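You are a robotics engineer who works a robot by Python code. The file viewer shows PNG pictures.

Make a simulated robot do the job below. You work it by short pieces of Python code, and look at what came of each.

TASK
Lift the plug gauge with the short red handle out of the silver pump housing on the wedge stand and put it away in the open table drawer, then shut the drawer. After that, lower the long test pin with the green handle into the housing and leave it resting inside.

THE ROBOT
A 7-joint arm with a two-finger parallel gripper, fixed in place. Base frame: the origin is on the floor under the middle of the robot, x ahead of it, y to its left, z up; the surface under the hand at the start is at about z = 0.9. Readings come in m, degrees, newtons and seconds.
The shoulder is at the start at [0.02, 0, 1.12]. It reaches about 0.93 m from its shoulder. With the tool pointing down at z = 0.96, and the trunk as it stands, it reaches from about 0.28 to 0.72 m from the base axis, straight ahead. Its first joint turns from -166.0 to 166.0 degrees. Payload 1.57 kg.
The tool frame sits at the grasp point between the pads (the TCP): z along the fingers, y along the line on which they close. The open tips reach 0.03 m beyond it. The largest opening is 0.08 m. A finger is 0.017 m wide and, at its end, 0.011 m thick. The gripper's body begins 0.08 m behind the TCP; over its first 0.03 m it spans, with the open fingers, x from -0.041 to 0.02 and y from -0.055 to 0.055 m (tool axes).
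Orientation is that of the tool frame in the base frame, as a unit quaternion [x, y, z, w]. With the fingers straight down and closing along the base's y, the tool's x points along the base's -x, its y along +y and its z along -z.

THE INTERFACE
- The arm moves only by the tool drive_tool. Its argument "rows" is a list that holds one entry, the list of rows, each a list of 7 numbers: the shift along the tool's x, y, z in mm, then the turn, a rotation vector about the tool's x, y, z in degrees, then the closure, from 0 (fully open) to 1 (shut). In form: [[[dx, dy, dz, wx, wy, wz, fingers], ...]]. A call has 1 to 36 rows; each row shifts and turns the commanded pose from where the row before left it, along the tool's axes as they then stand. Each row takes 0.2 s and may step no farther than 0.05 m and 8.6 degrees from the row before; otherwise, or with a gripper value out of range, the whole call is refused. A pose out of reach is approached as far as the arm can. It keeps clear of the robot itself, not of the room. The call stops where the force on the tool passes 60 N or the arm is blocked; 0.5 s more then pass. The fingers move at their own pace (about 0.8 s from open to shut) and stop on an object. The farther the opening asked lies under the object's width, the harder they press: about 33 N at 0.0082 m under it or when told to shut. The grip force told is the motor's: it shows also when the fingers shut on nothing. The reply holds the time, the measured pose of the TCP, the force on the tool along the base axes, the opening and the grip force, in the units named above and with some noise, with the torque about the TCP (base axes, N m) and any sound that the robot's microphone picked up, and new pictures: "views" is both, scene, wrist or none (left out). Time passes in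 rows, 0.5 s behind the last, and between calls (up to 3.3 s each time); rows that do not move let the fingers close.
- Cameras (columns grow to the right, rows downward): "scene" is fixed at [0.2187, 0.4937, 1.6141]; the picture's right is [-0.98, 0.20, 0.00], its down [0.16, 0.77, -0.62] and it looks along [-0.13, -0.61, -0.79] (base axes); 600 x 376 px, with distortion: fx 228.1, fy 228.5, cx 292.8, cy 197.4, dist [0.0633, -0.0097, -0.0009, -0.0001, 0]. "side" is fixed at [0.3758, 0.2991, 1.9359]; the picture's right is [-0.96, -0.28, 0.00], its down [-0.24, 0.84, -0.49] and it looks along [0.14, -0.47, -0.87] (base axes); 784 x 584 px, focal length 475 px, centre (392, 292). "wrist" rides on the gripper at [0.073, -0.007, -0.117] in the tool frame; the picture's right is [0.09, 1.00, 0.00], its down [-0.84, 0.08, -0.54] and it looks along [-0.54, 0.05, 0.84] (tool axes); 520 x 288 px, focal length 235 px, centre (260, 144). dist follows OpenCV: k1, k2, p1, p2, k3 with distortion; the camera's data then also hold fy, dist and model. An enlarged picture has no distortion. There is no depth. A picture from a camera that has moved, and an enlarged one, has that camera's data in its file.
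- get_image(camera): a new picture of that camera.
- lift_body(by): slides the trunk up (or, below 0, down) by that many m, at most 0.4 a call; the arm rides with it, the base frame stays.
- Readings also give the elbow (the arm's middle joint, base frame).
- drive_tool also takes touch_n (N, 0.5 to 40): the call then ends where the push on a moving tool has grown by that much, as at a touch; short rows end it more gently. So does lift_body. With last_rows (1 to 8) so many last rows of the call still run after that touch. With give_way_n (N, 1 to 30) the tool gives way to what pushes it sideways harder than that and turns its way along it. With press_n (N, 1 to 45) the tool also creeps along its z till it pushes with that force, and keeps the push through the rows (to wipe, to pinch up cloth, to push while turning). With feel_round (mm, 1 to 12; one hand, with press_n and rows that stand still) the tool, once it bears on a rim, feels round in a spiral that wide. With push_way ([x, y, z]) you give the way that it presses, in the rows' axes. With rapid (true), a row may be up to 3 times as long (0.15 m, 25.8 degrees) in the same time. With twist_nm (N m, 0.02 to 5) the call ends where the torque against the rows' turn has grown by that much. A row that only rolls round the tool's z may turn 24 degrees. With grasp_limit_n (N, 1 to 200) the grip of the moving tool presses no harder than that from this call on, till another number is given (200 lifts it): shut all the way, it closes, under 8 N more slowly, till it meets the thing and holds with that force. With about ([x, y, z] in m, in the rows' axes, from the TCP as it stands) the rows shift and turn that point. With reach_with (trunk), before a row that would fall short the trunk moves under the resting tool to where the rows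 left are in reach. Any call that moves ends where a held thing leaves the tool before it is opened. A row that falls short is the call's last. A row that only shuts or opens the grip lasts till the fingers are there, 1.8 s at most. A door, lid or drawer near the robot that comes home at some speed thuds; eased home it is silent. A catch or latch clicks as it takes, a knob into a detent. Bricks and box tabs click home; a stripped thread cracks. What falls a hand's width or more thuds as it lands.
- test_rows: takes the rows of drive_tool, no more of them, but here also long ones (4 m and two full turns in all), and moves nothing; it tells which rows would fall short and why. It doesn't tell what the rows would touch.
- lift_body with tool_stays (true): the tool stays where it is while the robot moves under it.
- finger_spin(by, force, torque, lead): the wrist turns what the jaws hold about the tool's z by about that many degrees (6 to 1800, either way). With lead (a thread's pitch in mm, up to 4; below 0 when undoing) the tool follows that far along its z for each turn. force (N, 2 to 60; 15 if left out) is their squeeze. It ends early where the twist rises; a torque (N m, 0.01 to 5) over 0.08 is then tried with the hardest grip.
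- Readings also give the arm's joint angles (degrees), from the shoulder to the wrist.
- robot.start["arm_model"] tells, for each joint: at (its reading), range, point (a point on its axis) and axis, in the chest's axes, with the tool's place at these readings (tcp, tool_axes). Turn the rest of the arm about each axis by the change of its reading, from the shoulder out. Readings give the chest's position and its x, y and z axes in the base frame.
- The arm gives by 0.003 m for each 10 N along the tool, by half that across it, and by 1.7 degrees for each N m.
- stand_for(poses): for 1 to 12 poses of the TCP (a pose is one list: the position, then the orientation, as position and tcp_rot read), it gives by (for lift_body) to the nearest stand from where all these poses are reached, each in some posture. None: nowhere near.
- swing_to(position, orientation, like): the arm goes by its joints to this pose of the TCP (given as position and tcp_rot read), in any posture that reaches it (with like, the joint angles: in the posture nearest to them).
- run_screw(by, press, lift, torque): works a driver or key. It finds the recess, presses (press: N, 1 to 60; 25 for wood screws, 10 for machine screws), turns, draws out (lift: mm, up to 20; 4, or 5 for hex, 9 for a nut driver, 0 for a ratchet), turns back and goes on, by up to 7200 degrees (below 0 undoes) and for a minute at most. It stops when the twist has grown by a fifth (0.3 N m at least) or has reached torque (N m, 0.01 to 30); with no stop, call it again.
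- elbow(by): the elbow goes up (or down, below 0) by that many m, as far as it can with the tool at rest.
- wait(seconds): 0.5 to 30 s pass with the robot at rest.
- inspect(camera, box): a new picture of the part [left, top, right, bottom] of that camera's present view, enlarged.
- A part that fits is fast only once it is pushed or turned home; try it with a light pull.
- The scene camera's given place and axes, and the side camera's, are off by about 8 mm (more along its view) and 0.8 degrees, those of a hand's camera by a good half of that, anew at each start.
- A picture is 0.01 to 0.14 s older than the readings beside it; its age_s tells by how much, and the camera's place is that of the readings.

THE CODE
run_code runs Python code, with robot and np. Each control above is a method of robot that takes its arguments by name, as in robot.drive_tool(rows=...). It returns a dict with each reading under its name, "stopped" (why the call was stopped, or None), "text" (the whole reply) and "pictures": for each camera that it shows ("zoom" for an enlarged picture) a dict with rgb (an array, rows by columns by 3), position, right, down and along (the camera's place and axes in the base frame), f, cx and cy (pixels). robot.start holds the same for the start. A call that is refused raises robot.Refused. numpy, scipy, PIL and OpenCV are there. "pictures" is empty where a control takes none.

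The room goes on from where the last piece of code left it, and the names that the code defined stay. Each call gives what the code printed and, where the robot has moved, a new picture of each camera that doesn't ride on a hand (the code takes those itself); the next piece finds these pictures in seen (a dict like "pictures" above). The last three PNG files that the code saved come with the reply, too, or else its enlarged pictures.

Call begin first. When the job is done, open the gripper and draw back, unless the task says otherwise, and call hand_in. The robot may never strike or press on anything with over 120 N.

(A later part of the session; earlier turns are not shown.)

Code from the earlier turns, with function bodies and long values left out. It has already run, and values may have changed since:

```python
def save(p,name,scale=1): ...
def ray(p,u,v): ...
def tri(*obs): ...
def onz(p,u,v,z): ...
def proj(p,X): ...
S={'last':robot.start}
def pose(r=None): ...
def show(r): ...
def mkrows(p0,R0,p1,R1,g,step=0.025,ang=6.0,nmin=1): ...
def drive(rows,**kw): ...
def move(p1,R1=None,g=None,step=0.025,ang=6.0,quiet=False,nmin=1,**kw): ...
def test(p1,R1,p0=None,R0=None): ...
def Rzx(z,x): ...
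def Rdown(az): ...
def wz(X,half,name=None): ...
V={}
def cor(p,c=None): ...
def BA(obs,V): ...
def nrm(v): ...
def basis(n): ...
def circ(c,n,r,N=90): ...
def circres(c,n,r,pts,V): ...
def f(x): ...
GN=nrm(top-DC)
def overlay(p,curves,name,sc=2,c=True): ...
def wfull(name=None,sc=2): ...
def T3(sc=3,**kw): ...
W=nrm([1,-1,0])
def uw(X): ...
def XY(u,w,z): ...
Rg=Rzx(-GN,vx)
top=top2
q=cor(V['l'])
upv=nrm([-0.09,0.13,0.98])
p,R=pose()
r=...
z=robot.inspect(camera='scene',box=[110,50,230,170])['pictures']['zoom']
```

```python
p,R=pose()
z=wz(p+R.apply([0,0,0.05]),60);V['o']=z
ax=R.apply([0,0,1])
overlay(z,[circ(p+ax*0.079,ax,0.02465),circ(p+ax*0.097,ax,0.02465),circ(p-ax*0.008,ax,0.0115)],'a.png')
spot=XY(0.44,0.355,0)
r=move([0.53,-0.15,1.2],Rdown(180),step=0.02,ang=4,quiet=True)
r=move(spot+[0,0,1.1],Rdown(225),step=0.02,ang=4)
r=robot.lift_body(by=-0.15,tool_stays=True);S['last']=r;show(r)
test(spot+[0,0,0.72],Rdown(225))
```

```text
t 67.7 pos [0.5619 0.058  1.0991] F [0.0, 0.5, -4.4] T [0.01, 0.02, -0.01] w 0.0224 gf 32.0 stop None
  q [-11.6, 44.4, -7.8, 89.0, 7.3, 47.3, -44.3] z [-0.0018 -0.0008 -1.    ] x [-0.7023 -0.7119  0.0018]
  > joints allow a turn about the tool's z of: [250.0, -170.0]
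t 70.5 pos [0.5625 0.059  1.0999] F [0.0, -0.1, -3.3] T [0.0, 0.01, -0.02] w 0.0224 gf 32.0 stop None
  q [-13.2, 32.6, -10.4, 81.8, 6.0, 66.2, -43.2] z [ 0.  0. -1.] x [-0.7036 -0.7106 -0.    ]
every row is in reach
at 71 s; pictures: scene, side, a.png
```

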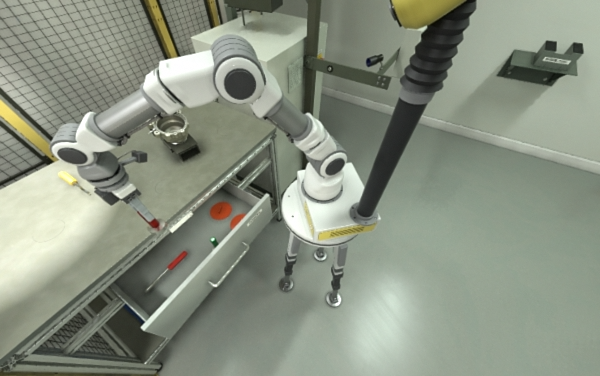

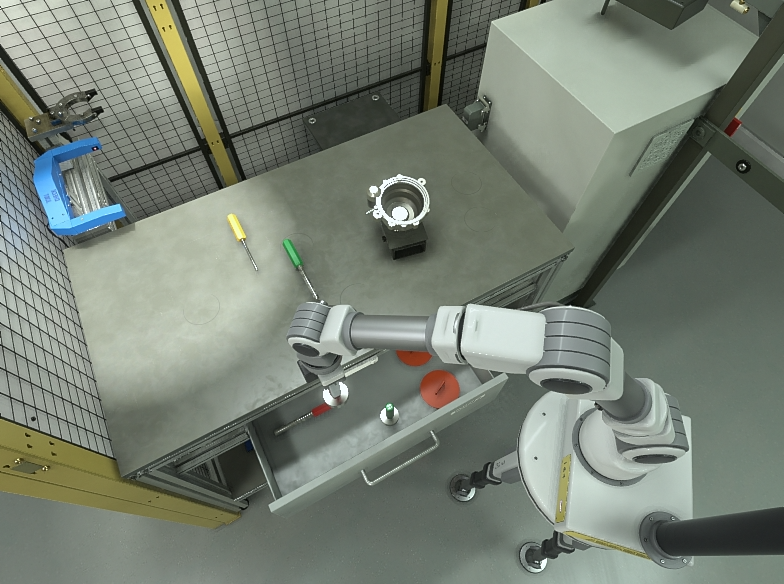

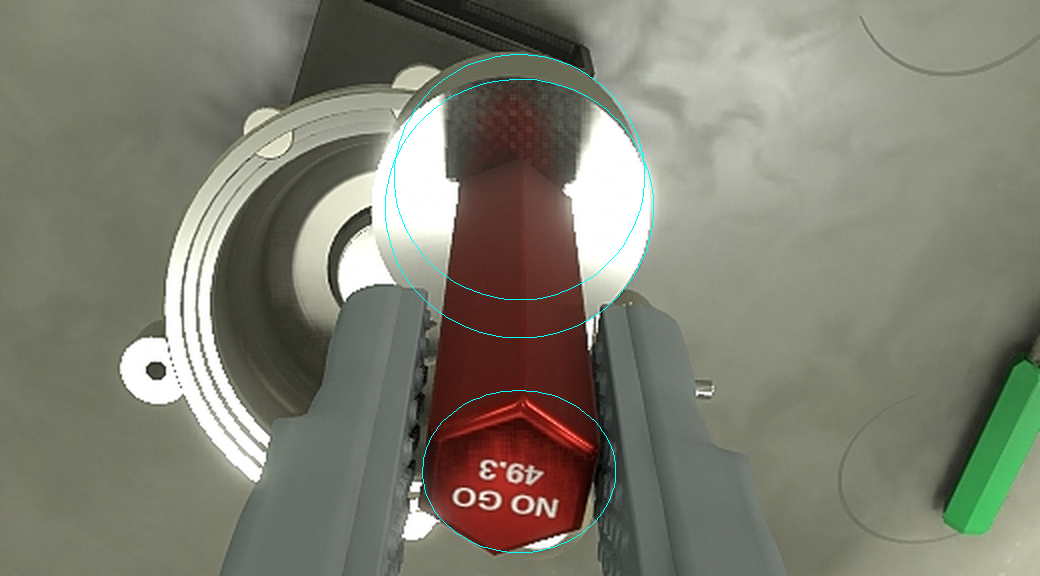

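```python
r=move(spot+[0,0,0.95],Rdown(225),step=0.02,quiet=True)
r=move(spot+[0,0,0.86],Rdown(225),step=0.01,touch_n=5)
V['p']=wfull('a.png',2)
if not r['stopped']:
    r=move(spot+[0,0,0.775],Rdown(225),step=0.01,touch_n=4)
V['q']=wfull('b.png',2)
z=robot.inspect(camera='scene',box=[110,160,270,320])['pictures']['zoom'];save(z,'c.png',2)
```

```text
t 76.5 pos [0.5628 0.06   0.8595] F [-0.2, -0.1, -3.5] T [0.03, 0.0, 0.01] w 0.0224 gf 32.2 stop None
  q [-11.4, 53.9, -7.3, 88.9, 9.5, 37.5, -45.7] z [ 0.0063  0.0005 -1.    ] x [-0.7049 -0.7093 -0.0048]
  > joints allow a turn about the tool's z of: [250.0, -170.0]
t 80.3 pos [0.561  0.0594 0.7752] F [0.8, -0.2, -2.9] T [-0.01, -0.02, 0.0] w 0.0224 gf 32.0 stop None
  q [-10.1, 64.5, -5.6, 84.3, 9.7, 31.9, -45.8] z [-0.0045  0.0003 -1.    ] x [-0.7068 -0.7075  0.0029]
  > joints allow a turn about the tool's z of: [250.0, -170.0]
at 80 s; pictures: scene, side, a.png, b.png, c.png
```

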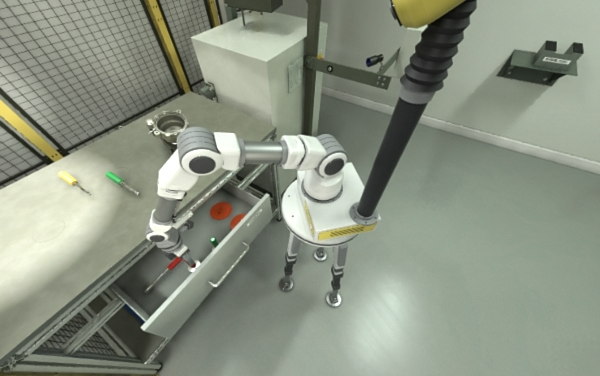

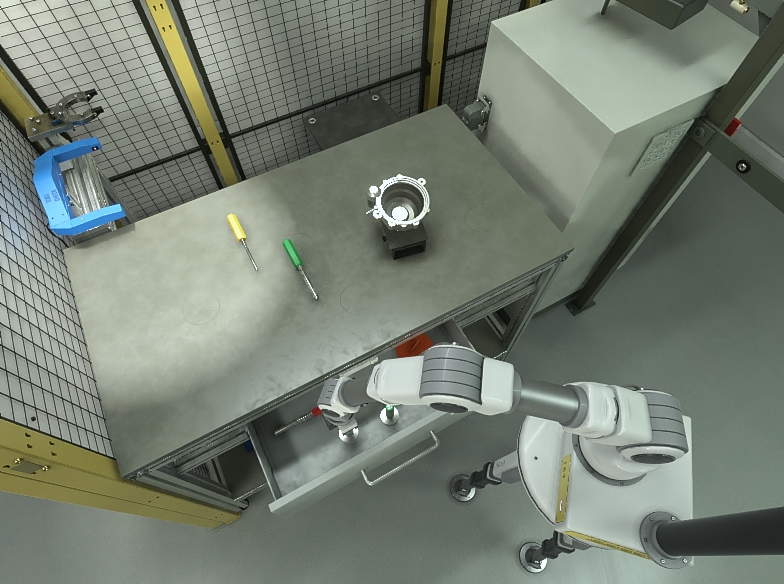

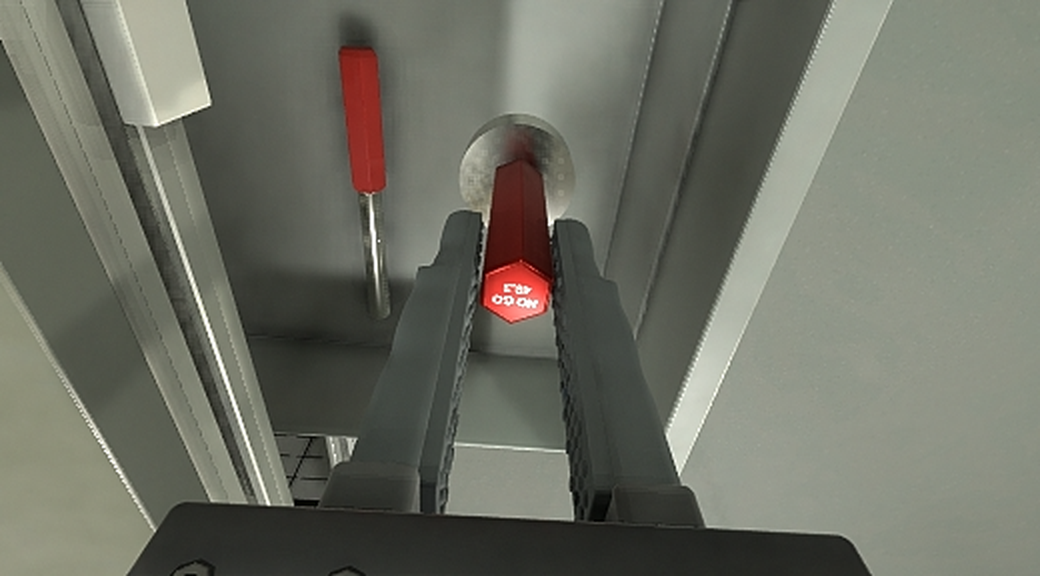

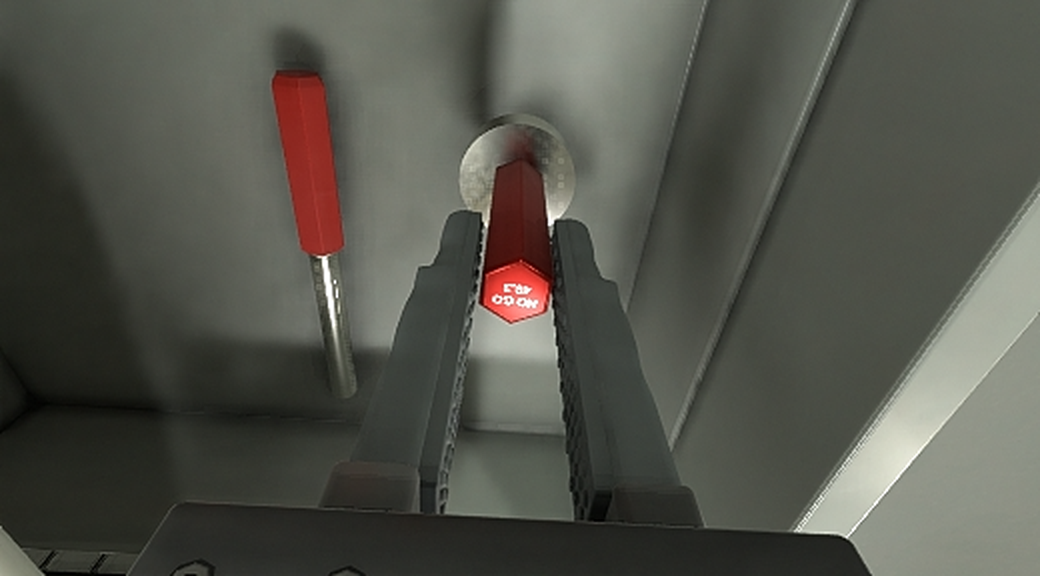

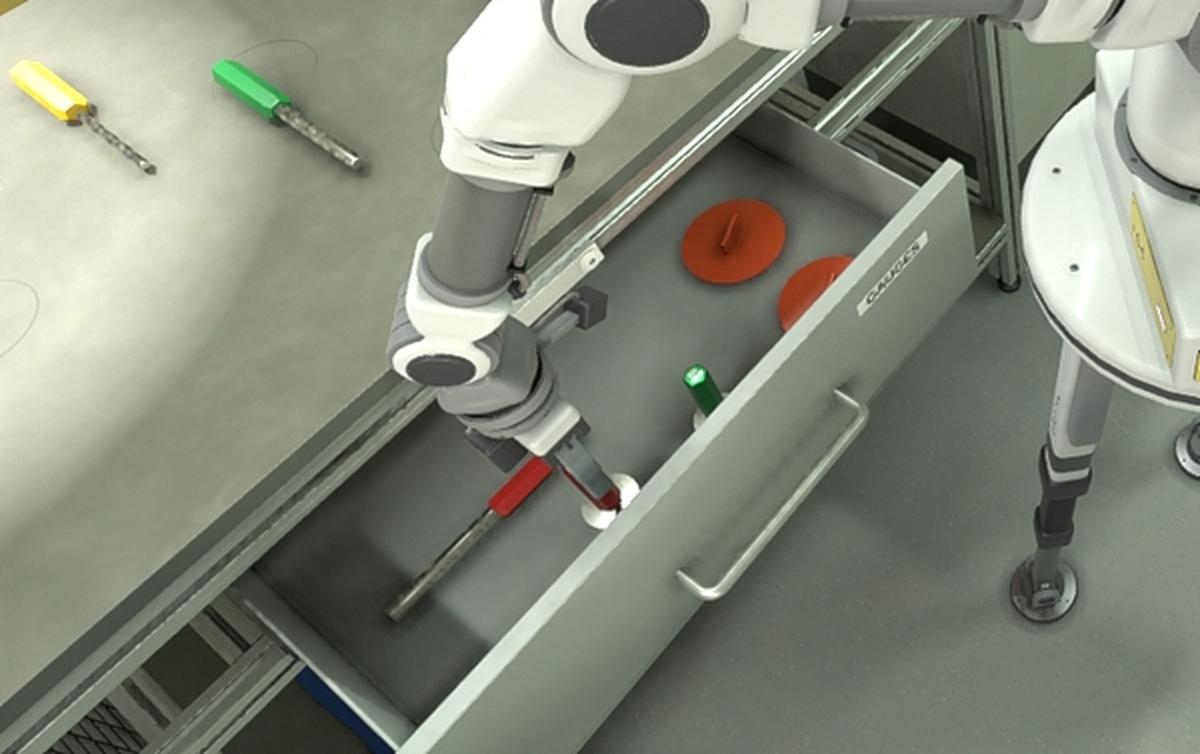

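```python
r=move(spot+[0,0,0.715],Rdown(225),step=0.002,touch_n=3.5)
r=robot.wait(seconds=1);S['last']=r;show(r)
V['r']=wfull('a.png',2)
```

```text
t 84.8 pos [0.5608 0.0608 0.7422] F [-0.7, 0.2, -2.4] T [0.05, 0.01, 0.0] w 0.0224 gf 32.6 stop stopped in row 20: the force on the tool changed by as much as was asked; the commanded pose now lies on the row's line, as far along as the tool got
  q [-9.8, 68.8, -5.2, 82.1, 9.7, 29.5, -45.4] z [ 0.0008 -0.0018 -1.    ] x [-0.7094 -0.7048  0.0008]
  > joints allow a turn about the tool's z of: [250.0, -170.0]
  > stopped in row 20: the force on the tool changed by as much as was asked; the commanded pose now lies on the row's line, as far along as the tool got
t 85.8 pos [0.5608 0.0608 0.7422] F [-0.3, -0.1, -3.5] T [0.01, 0.03, 0.01] w 0.0224 gf 32.2 stop None
  q [-9.8, 68.8, -5.1, 82.0, 9.7, 29.6, -45.4] z [ 0.0008 -0.0018 -1.    ] x [-0.7094 -0.7048  0.0008]
  > mean force: [-0.25, 0.08, -2.64]
at 86 s; pictures: scene, side, a.png
```

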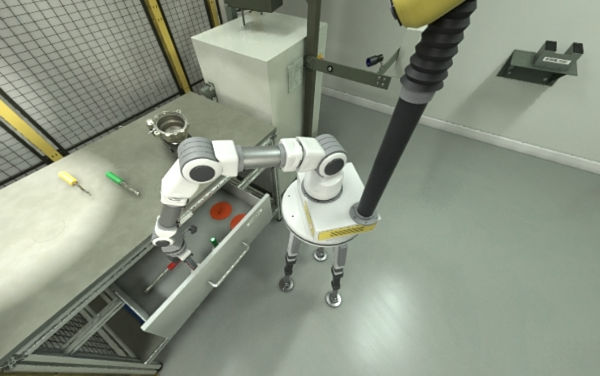

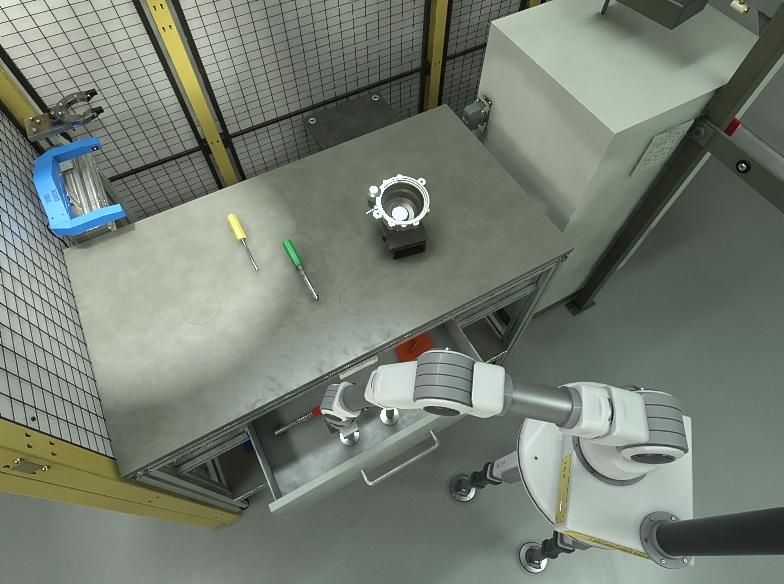

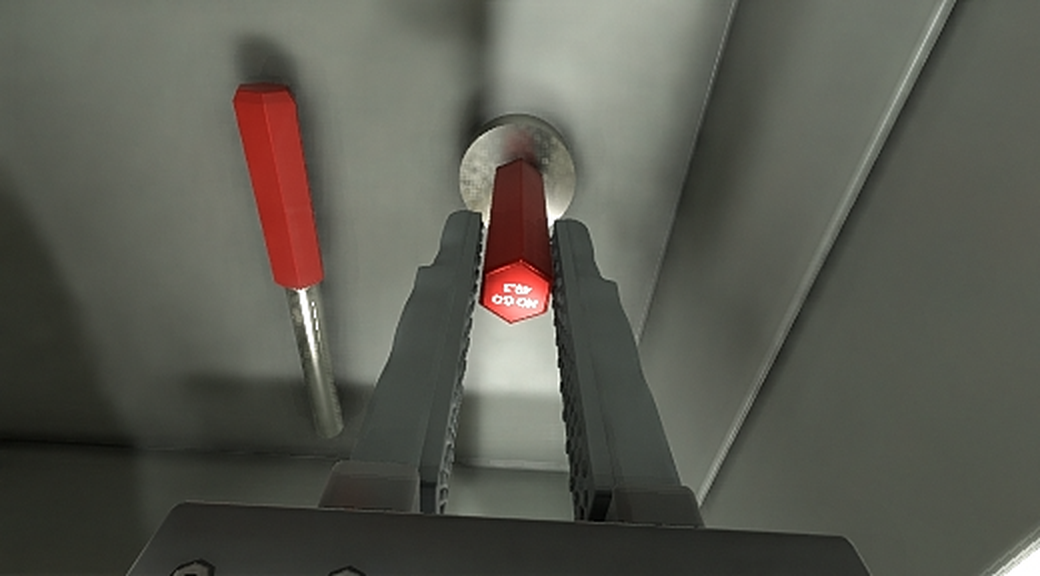

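```python
r=drive([[0,0,0.5,0,0,0,1],[0,0,0.5,0,0,0,1]]+[[0,0,0,0,0,0,1]]*5);show(r)
```

```text
t 87.3 pos [0.5608 0.0608 0.7421] F [-0.6, -0.9, 0.2] T [0.01, -0.01, -0.01] w 0.0224 gf 32.2 stop None
  q [-9.8, 68.8, -5.1, 82.1, 9.7, 29.5, -45.4] z [ 0.0018  0.0008 -1.    ] x [-0.7094 -0.7048 -0.0018]
  > mean force: [-0.52, -0.43, -0.07]
  > joints allow a turn about the tool's z of: [250.0, -170.0]
at 87 s; pictures: scene, side
```

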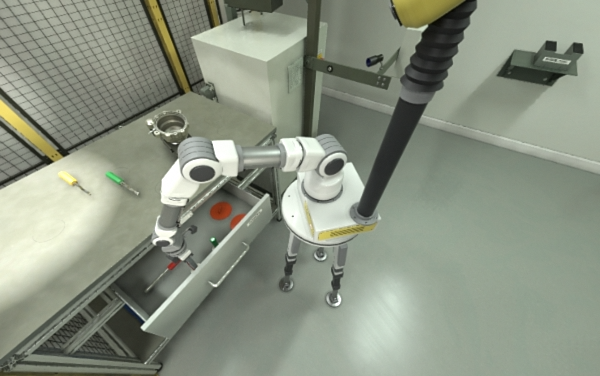

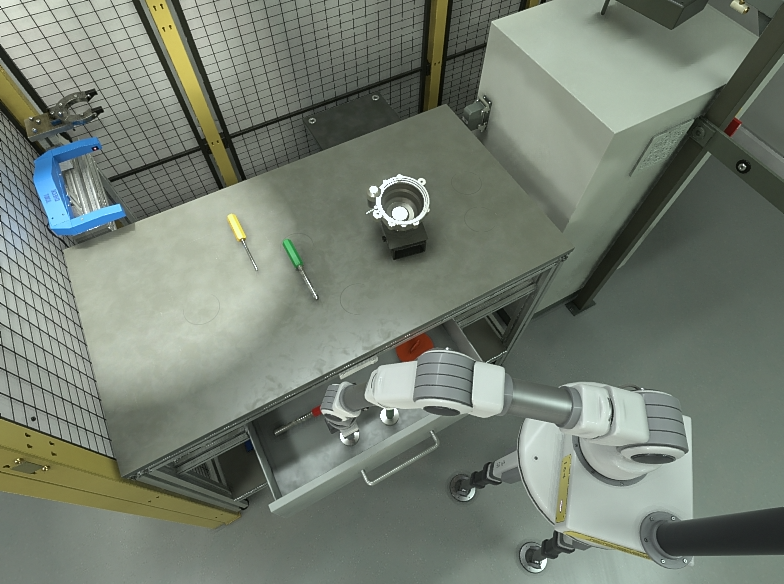

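```python
r=drive([[0,0,0,0,0,0,g] for g in (0.8,0.72,0.66,0.6,0.52,0.45,0.45,0.45)]);show(r)
p,R=pose()
r=move(p+[0,0,0.06],step=0.008,touch_n=4)
V['s']=wfull('a.png',2)
if not r['stopped']:
    r=move(spot+[0,0,1.0],step=0.02)
V['t']=wfull('b.png',2)
```

```text
t 89.9 pos [0.5611 0.0603 0.7413] F [-0.2, -0.4, 0.3] T [-0.02, -0.03, 0.02] w 0.0442 gf 0.1 stop None
  q [-9.7, 68.9, -5.1, 82.0, 9.7, 29.4, -45.5] z [ 0.0018  0.0008 -1.    ] x [-0.7094 -0.7048 -0.0018]
  > mean force: [-0.14, -0.1, 0.08]
  > joints allow a turn about the tool's z of: [250.0, -170.0]
t 92.7 pos [0.5604 0.0586 0.8014] F [0.3, 0.1, -0.1] T [0.03, 0.01, -0.01] w 0.0442 gf 0.1 stop None
  q [-10.0, 60.9, -5.5, 86.4, 8.9, 33.0, -45.0] z [ 0.0018  0.0008 -1.    ] x [-0.7094 -0.7048 -0.0018]
  > joints allow a turn about the tool's z of: [250.0, -170.0]
t 95.1 pos [0.5624 0.0614 1.0008] F [-0.2, 0.4, 0.0] T [0.02, 0.01, 0.04] w 0.0442 gf 0.2 stop None
  q [-11.2, 39.5, -6.9, 88.1, 5.6, 52.7, -42.4] z [ 0.0026 -0.0011 -1.    ] x [-0.7094 -0.7048 -0.0011]
  > joints allow a turn about the tool's z of: [250.0, -170.0]
at 95 s; pictures: scene, side, a.png, b.png
```

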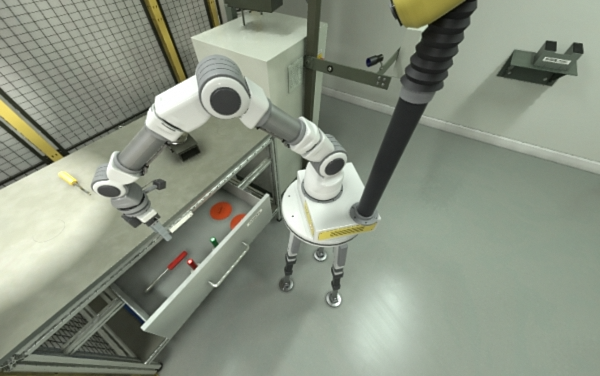

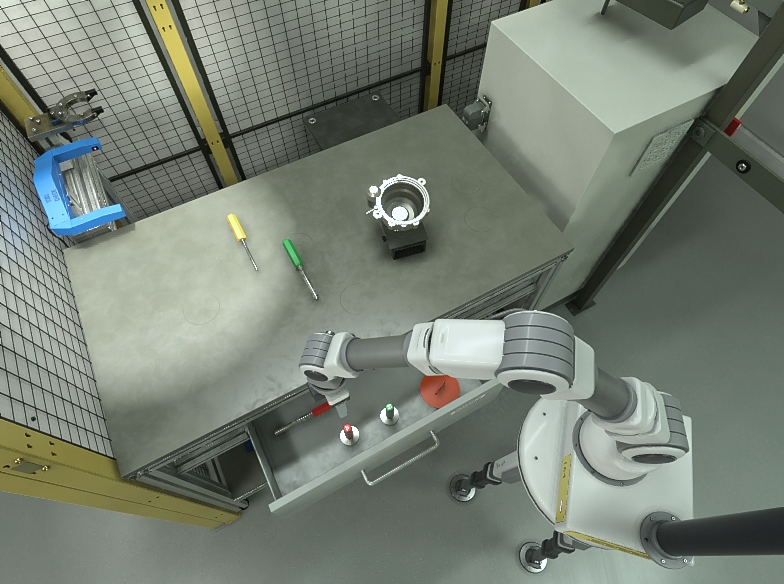

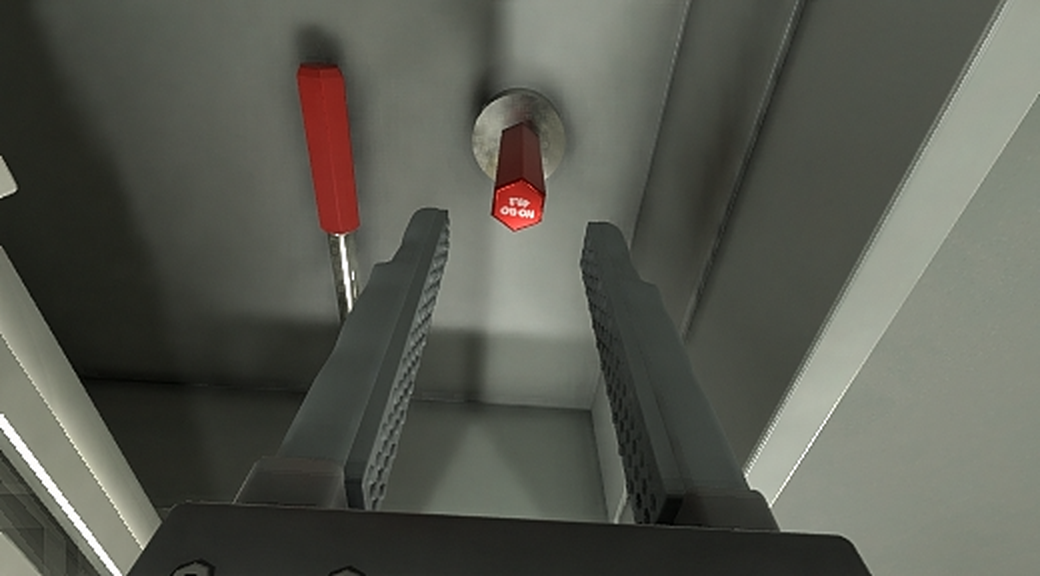

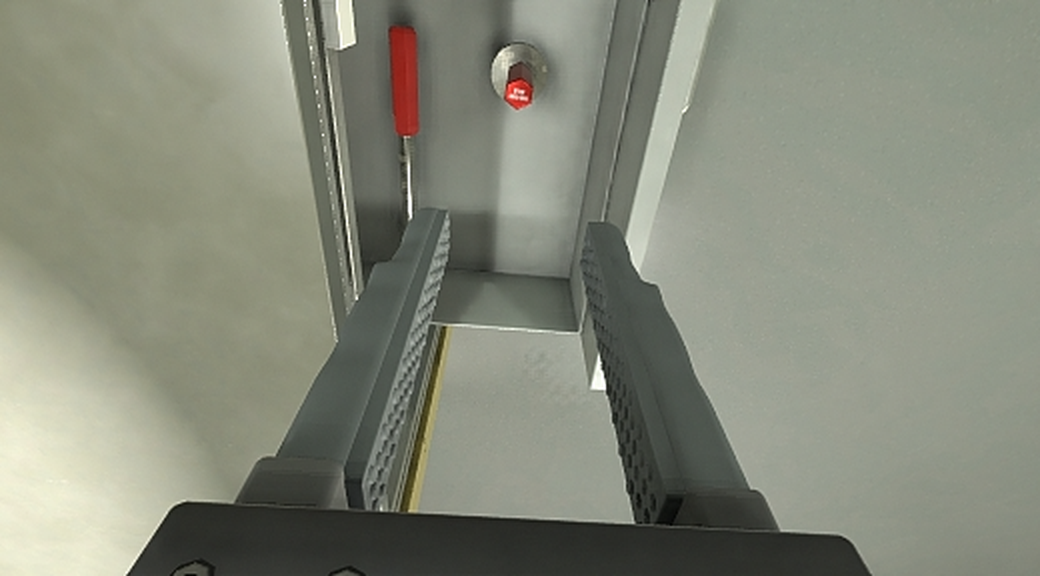

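```python
Z=np.array([0,0,1.])
Rp=Rzx(W-Z,-W-Z)
tipv=Rp.apply([0,0,0.03])
r=move(XY(0.38,0.25,1.0),Rdown(135),g=1.0,quiet=True)
A=XY(0.36,0.17,0.92);B=XY(0.36,0.19,0.77)-tipv;C=XY(0.36,0.48,0.77)-tipv
p,R=pose()
rows=mkrows(p,R,A,Rp,1,0.05,10)+mkrows(A,Rp,B,Rp,1,0.05,10)+mkrows(B,Rp,C,Rp,1,0.05,10)
print(robot.test_rows(rows=[rows])['text'])
r=move(A,Rp,step=0.015,ang=4)
V['u']=wfull('a.png',2)
```

```text
every row is in reach
t 101.3 pos [0.3747 0.1338 0.9197] F [0.4, -0.3, -0.9] T [-0.01, 0.0, -0.02] w 0.0 gf 25.9 stop None
  q [-95.3, 61.3, -57.7, 131.1, 15.2, 14.4, 84.0] z [ 0.4959 -0.4986 -0.7109] x [-0.5015  0.5039 -0.7033]
  > joints allow a turn about the tool's z of: [100.0, -330.0]
at 101 s; pictures: scene, side, a.png
```

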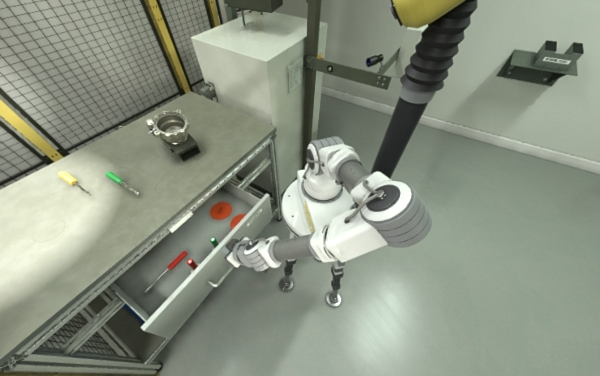

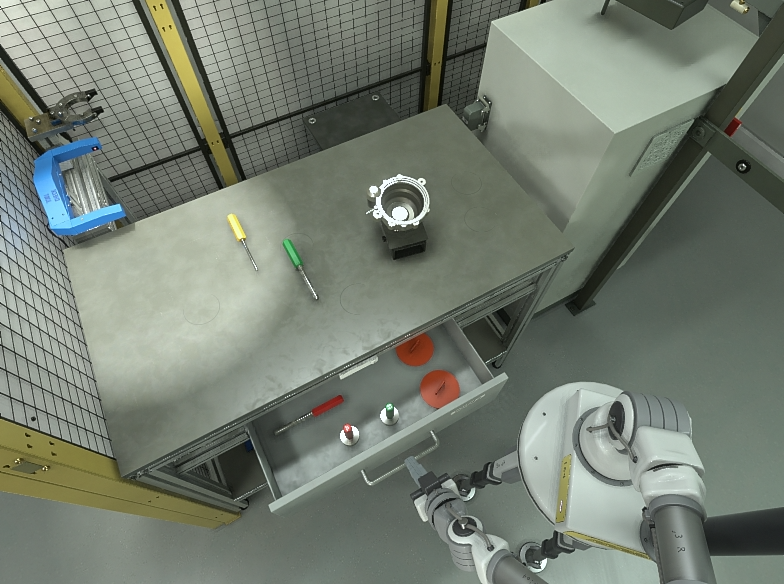

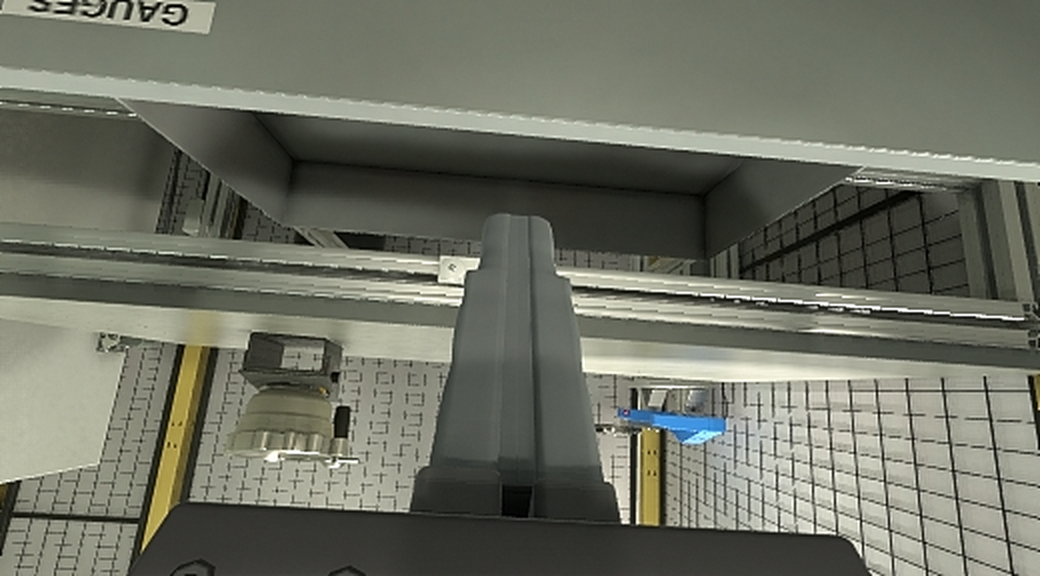

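```python
r=move(B,Rp,step=0.012,g=0.97)
V['v']=wfull('a.png',2)
z=robot.inspect(camera='side',box=[330,400,500,560])['pictures']['zoom'];save(z,'b.png')
r=move(XY(0.36,0.262,0.77)-tipv,Rp,step=0.003,touch_n=2.5)
print(uw(pose()[0]+tipv))
V['w']=wfull('c.png',2)
```

```text
t 103.9 pos [0.3738 0.1338 0.7898] F [-0.3, 0.7, 0.6] T [-0.05, 0.0, -0.05] w 0.0023 gf 0.1 stop None
  q [-88.8, 78.7, -43.9, 122.4, 23.3, 6.3, 90.0] z [ 0.5059 -0.4958 -0.7059] x [-0.5043  0.4939 -0.7083]
  > joints allow a turn about the tool's z of: [130.0, -350.0]
t 108.6 pos [0.4158 0.0938 0.7909] F [0.6, -0.7, -0.5] T [-0.02, 0.01, -0.01] w 0.0023 gf 0.0 stop stopped in row 21: the force on the tool changed by as much as was asked; the commanded pose now lies on the row's line, as far along as the tool got
  q [-79.5, 78.8, -44.2, 121.6, 21.1, 0.5, 86.2] z [ 0.505  -0.5015 -0.7025] x [-0.4945  0.499  -0.7117]
  > joints allow a turn about the tool's z of: [140.0, -360.0]
  > stopped in row 21: the force on the tool changed by as much as was asked; the commanded pose now lies on the row's line, as far along as the tool got
[0.3603 0.2489 0.7697]
at 109 s; pictures: scene, side, a.png, b.png, c.png
```

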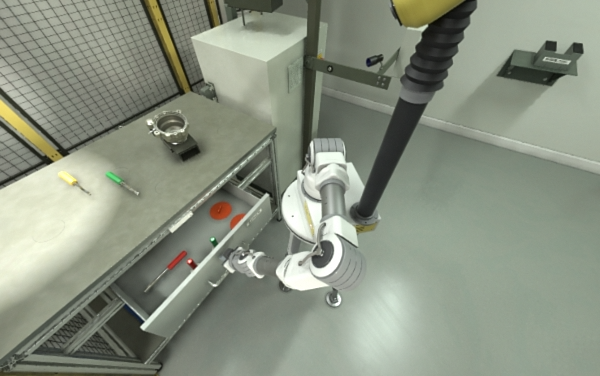

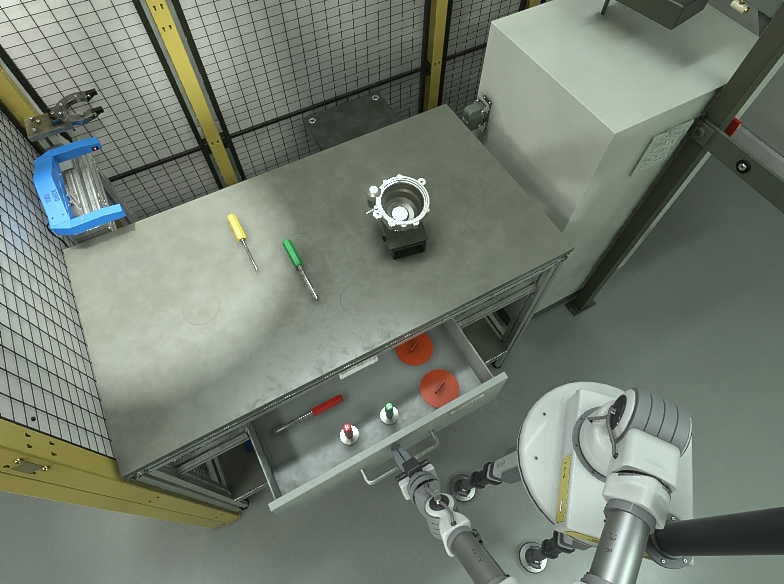

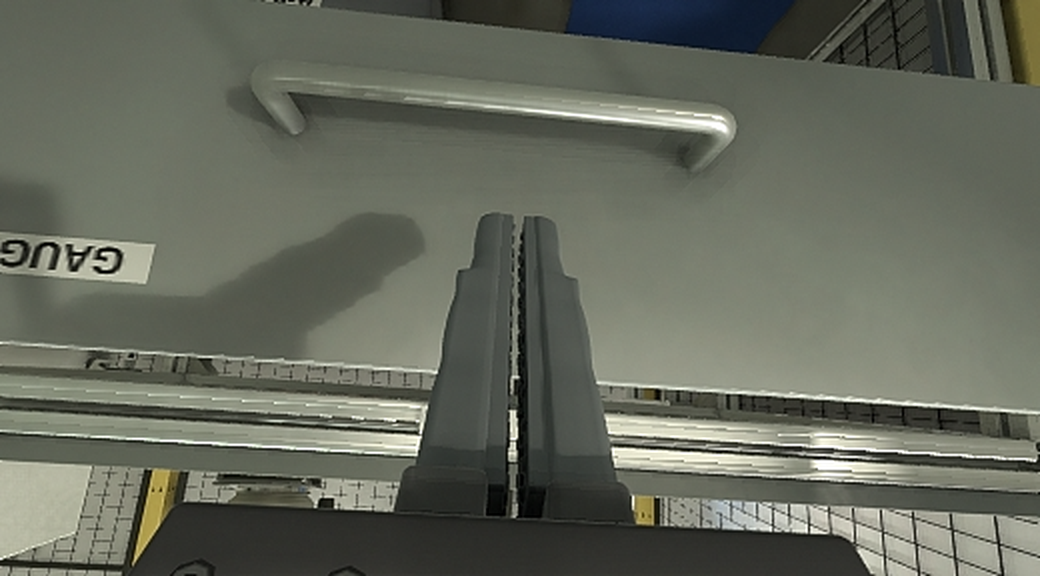

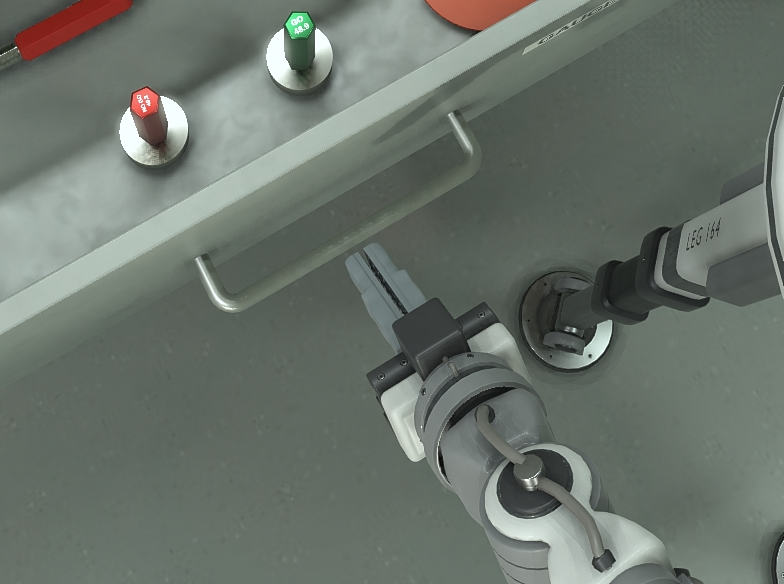

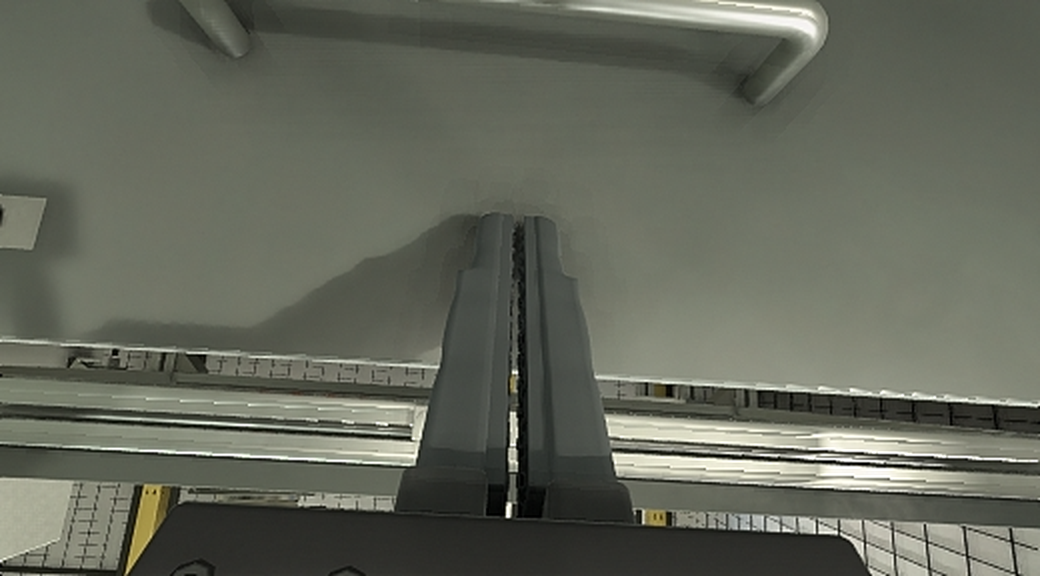

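```python
r=move(XY(0.36,0.385,0.77)-tipv,Rp,step=0.004,touch_n=20)
print(uw(pose()[0]+tipv))
V['x']=wfull('a.png',2)
z=robot.inspect(camera='side',box=[240,300,500,500])['pictures']['zoom'];save(z,'b.png')
```

```text
t 116.0 pos [ 0.5097 -0.0015  0.7896] F [-2.3, 2.0, -0.1] T [0.03, 0.01, 0.0] w 0.0017 gf 0.1 stop None
  q [-56.4, 78.4, -44.6, 113.5, 12.7, -7.2, 77.2] z [ 0.4978 -0.5042 -0.7057] x [-0.5042  0.4938 -0.7085]
  > joints allow a turn about the tool's z of: [240.0, -250.0]
[0.3594 0.3827 0.7684]
at 116 s; pictures: scene, side, a.png, b.png
```

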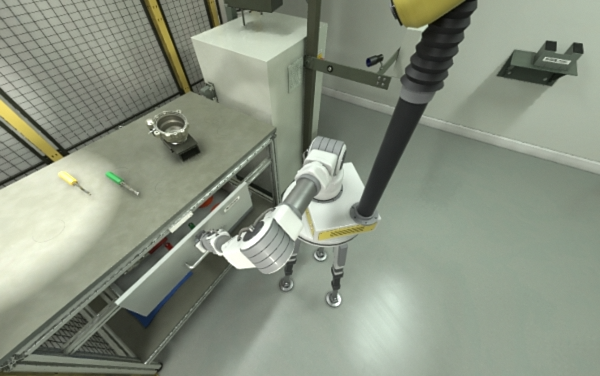

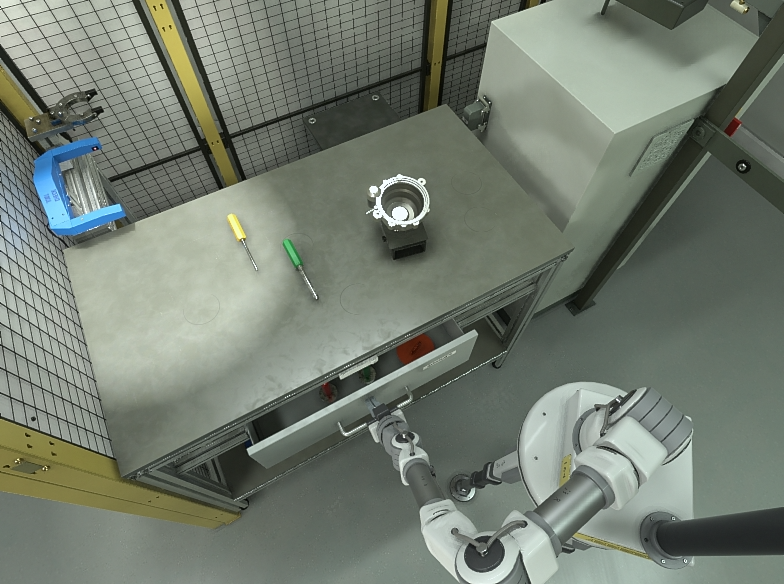

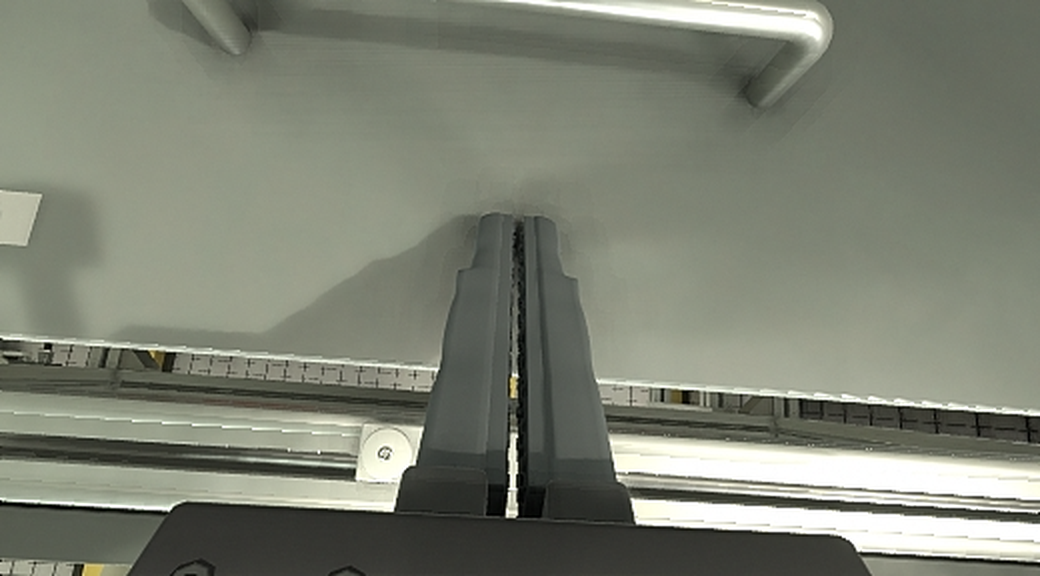

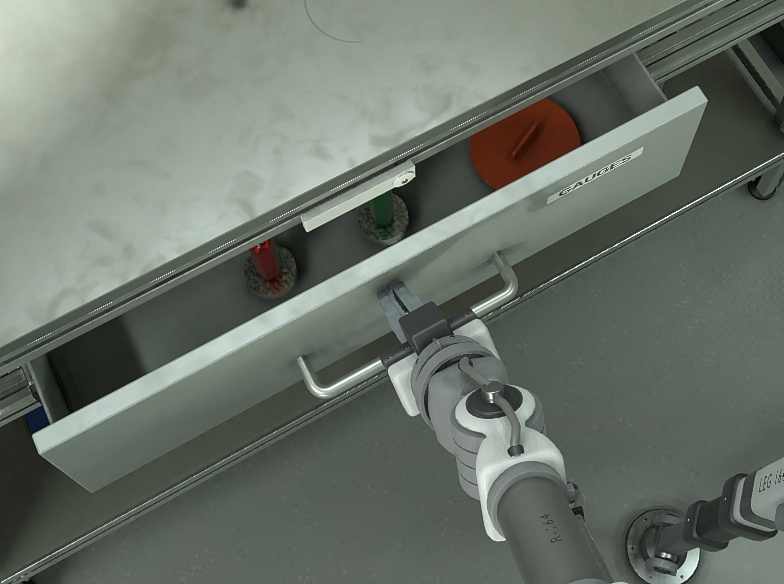

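```python
r=move(XY(0.36,0.435,0.77)-tipv,Rp,step=0.003,touch_n=10)
print(uw(pose()[0]+tipv))
if not r['stopped']:
    r=move(XY(0.36,0.475,0.77)-tipv,Rp,step=0.0015,touch_n=9)
print(uw(pose()[0]+tipv))
V['y']=wfull('a.png',2)
z=robot.inspect(camera='side',box=[230,290,490,490])['pictures']['zoom'];save(z,'b.png')
z=robot.inspect(camera='scene',box=[90,160,270,320])['pictures']['zoom'];save(z,'c.png',2)
```

```text
t 120.1 pos [ 0.5467 -0.0385  0.7892] F [-2.5, 2.7, -2.2] T [0.05, 0.05, 0.03] w 0.0021 gf 0.0 stop None
  q [-47.7, 77.9, -44.4, 108.3, 9.2, -7.8, 74.0] z [ 0.4953 -0.4995 -0.7108] x [-0.5079  0.4973 -0.7034]
  > joints allow a turn about the tool's z of: [240.0, -230.0]
[0.3594 0.435  0.768 ]
t 123.3 pos [ 0.5547 -0.0492  0.7916] F [-0.6, 0.0, 0.3] T [-0.02, 0.01, 0.0] w 0.0021 gf 0.8 stop stopped in row 13: the force on the tool changed by as much as was asked; the commanded pose now lies on the row's line, as far along as the tool got
  q [-45.1, 77.4, -43.9, 107.2, 8.4, -8.5, 73.1] z [ 0.4961 -0.4918 -0.7156] x [-0.5059  0.5061 -0.6985]
  > joints allow a turn about the tool's z of: [250.0, -240.0]
  > stopped in row 13: the force on the tool changed by as much as was asked; the commanded pose now lies on the row's line, as far along as the tool got
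[0.3574 0.4482 0.7704]
at 123 s; pictures: scene, side, a.png, b.png, c.png
```

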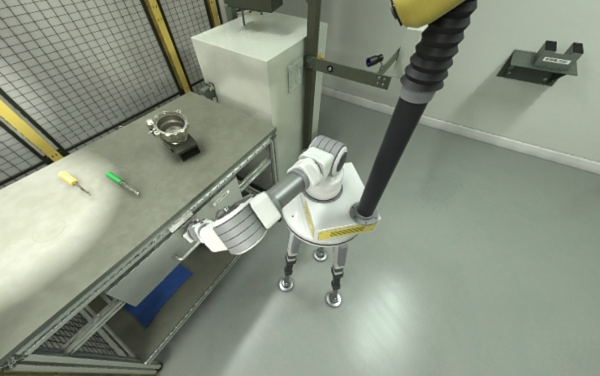

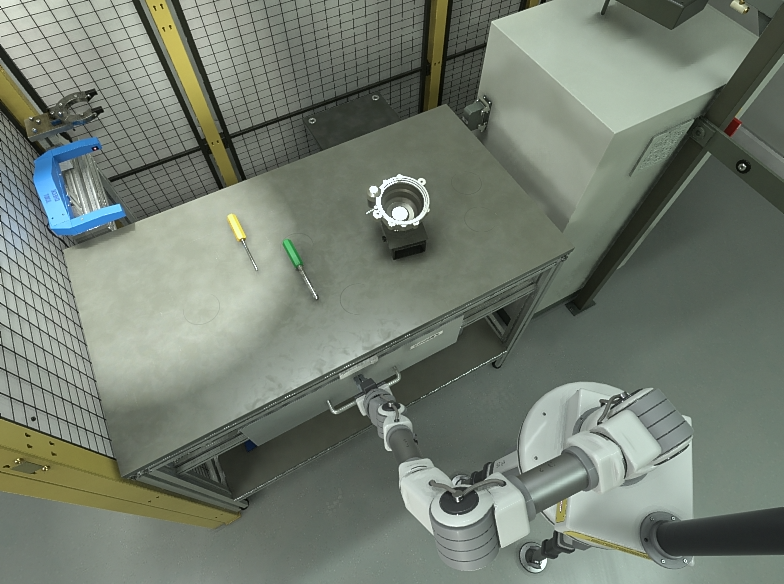

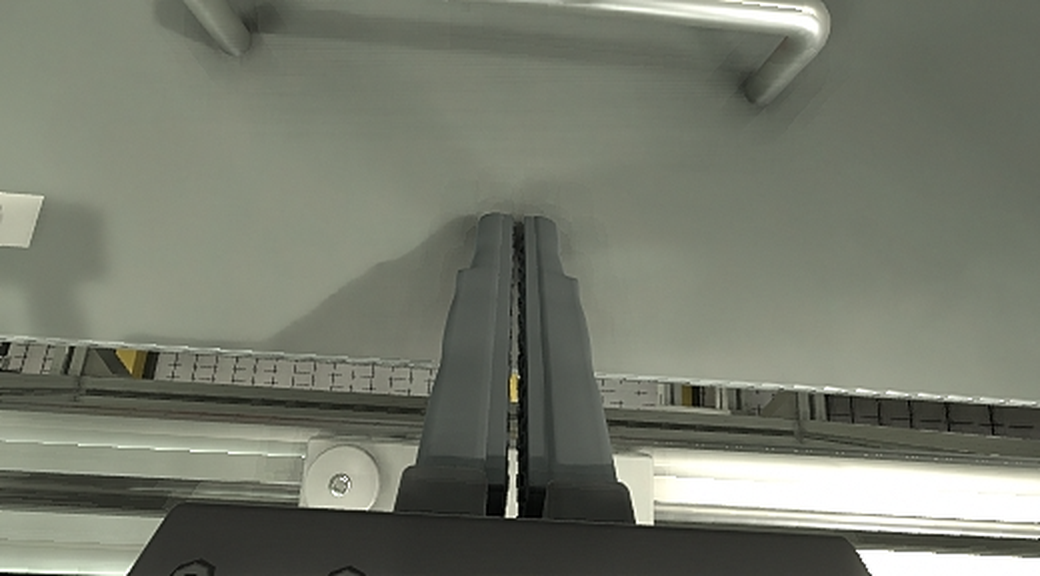

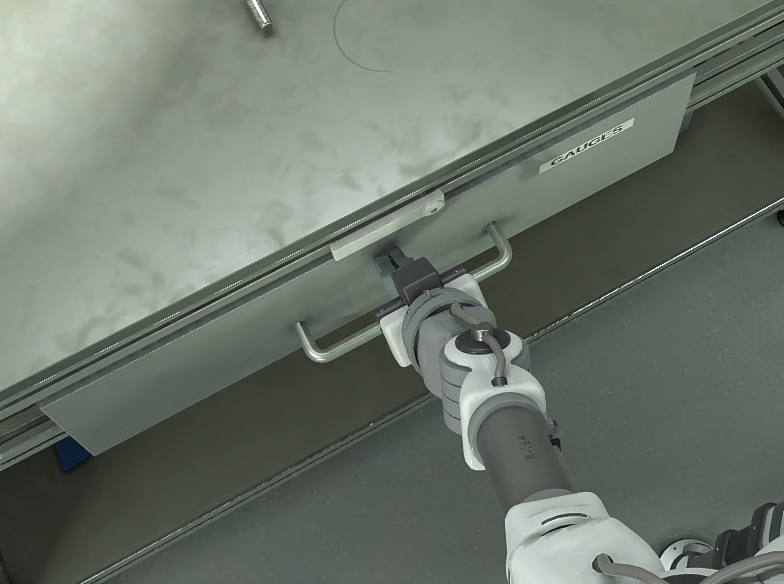

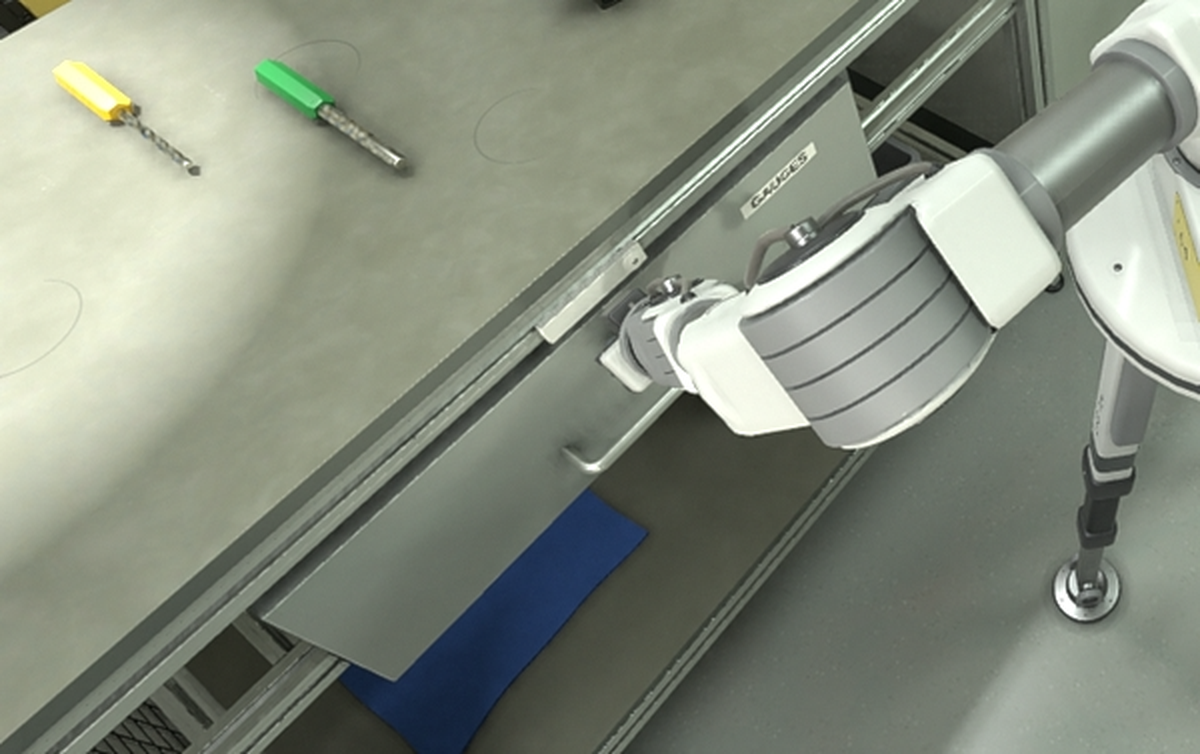

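```python
p,R=pose()
r=move(p+W*0.012,step=0.0008,touch_n=18)
print(uw(pose()[0]+tipv))
p,R=pose()
r=move(p-W*0.1,step=0.01)
V['y2']=wfull('a.png',2)
z=robot.inspect(camera='side',box=[230,290,490,490])['pictures']['zoom'];save(z,'b.png')
```

```text
t 125.9 pos [ 0.5559 -0.0473  0.7909] F [-0.8, 1.6, 0.4] T [-0.01, 0.01, -0.01] w 0.0021 gf 0.2 stop stopped in row 11: the force on the tool changed by as much as was asked; the commanded pose now lies on the row's line, as far along as the tool got
  q [-45.1, 77.3, -43.9, 107.1, 8.6, -8.1, 72.9] z [ 0.495  -0.493  -0.7155] x [-0.5029  0.5089 -0.6986]
  > joints allow a turn about the tool's z of: [250.0, -240.0]
  > stopped in row 11: the force on the tool changed by as much as was asked; the commanded pose now lies on the row's line, as far along as the tool got
[0.3596 0.4477 0.7697]
t 128.4 pos [0.4853 0.0232 0.7895] F [-0.5, 0.5, 0.5] T [0.03, 0.01, 0.0] w 0.0021 gf 0.0 stop None
  q [-61.5, 77.7, -44.0, 116.7, 17.1, -6.9, 77.0] z [ 0.5014 -0.4935 -0.7107] x [-0.4977  0.5074 -0.7034]
  > joints allow a turn about the tool's z of: [230.0, -270.0]
at 128 s; pictures: scene, side, a.png, b.png
```

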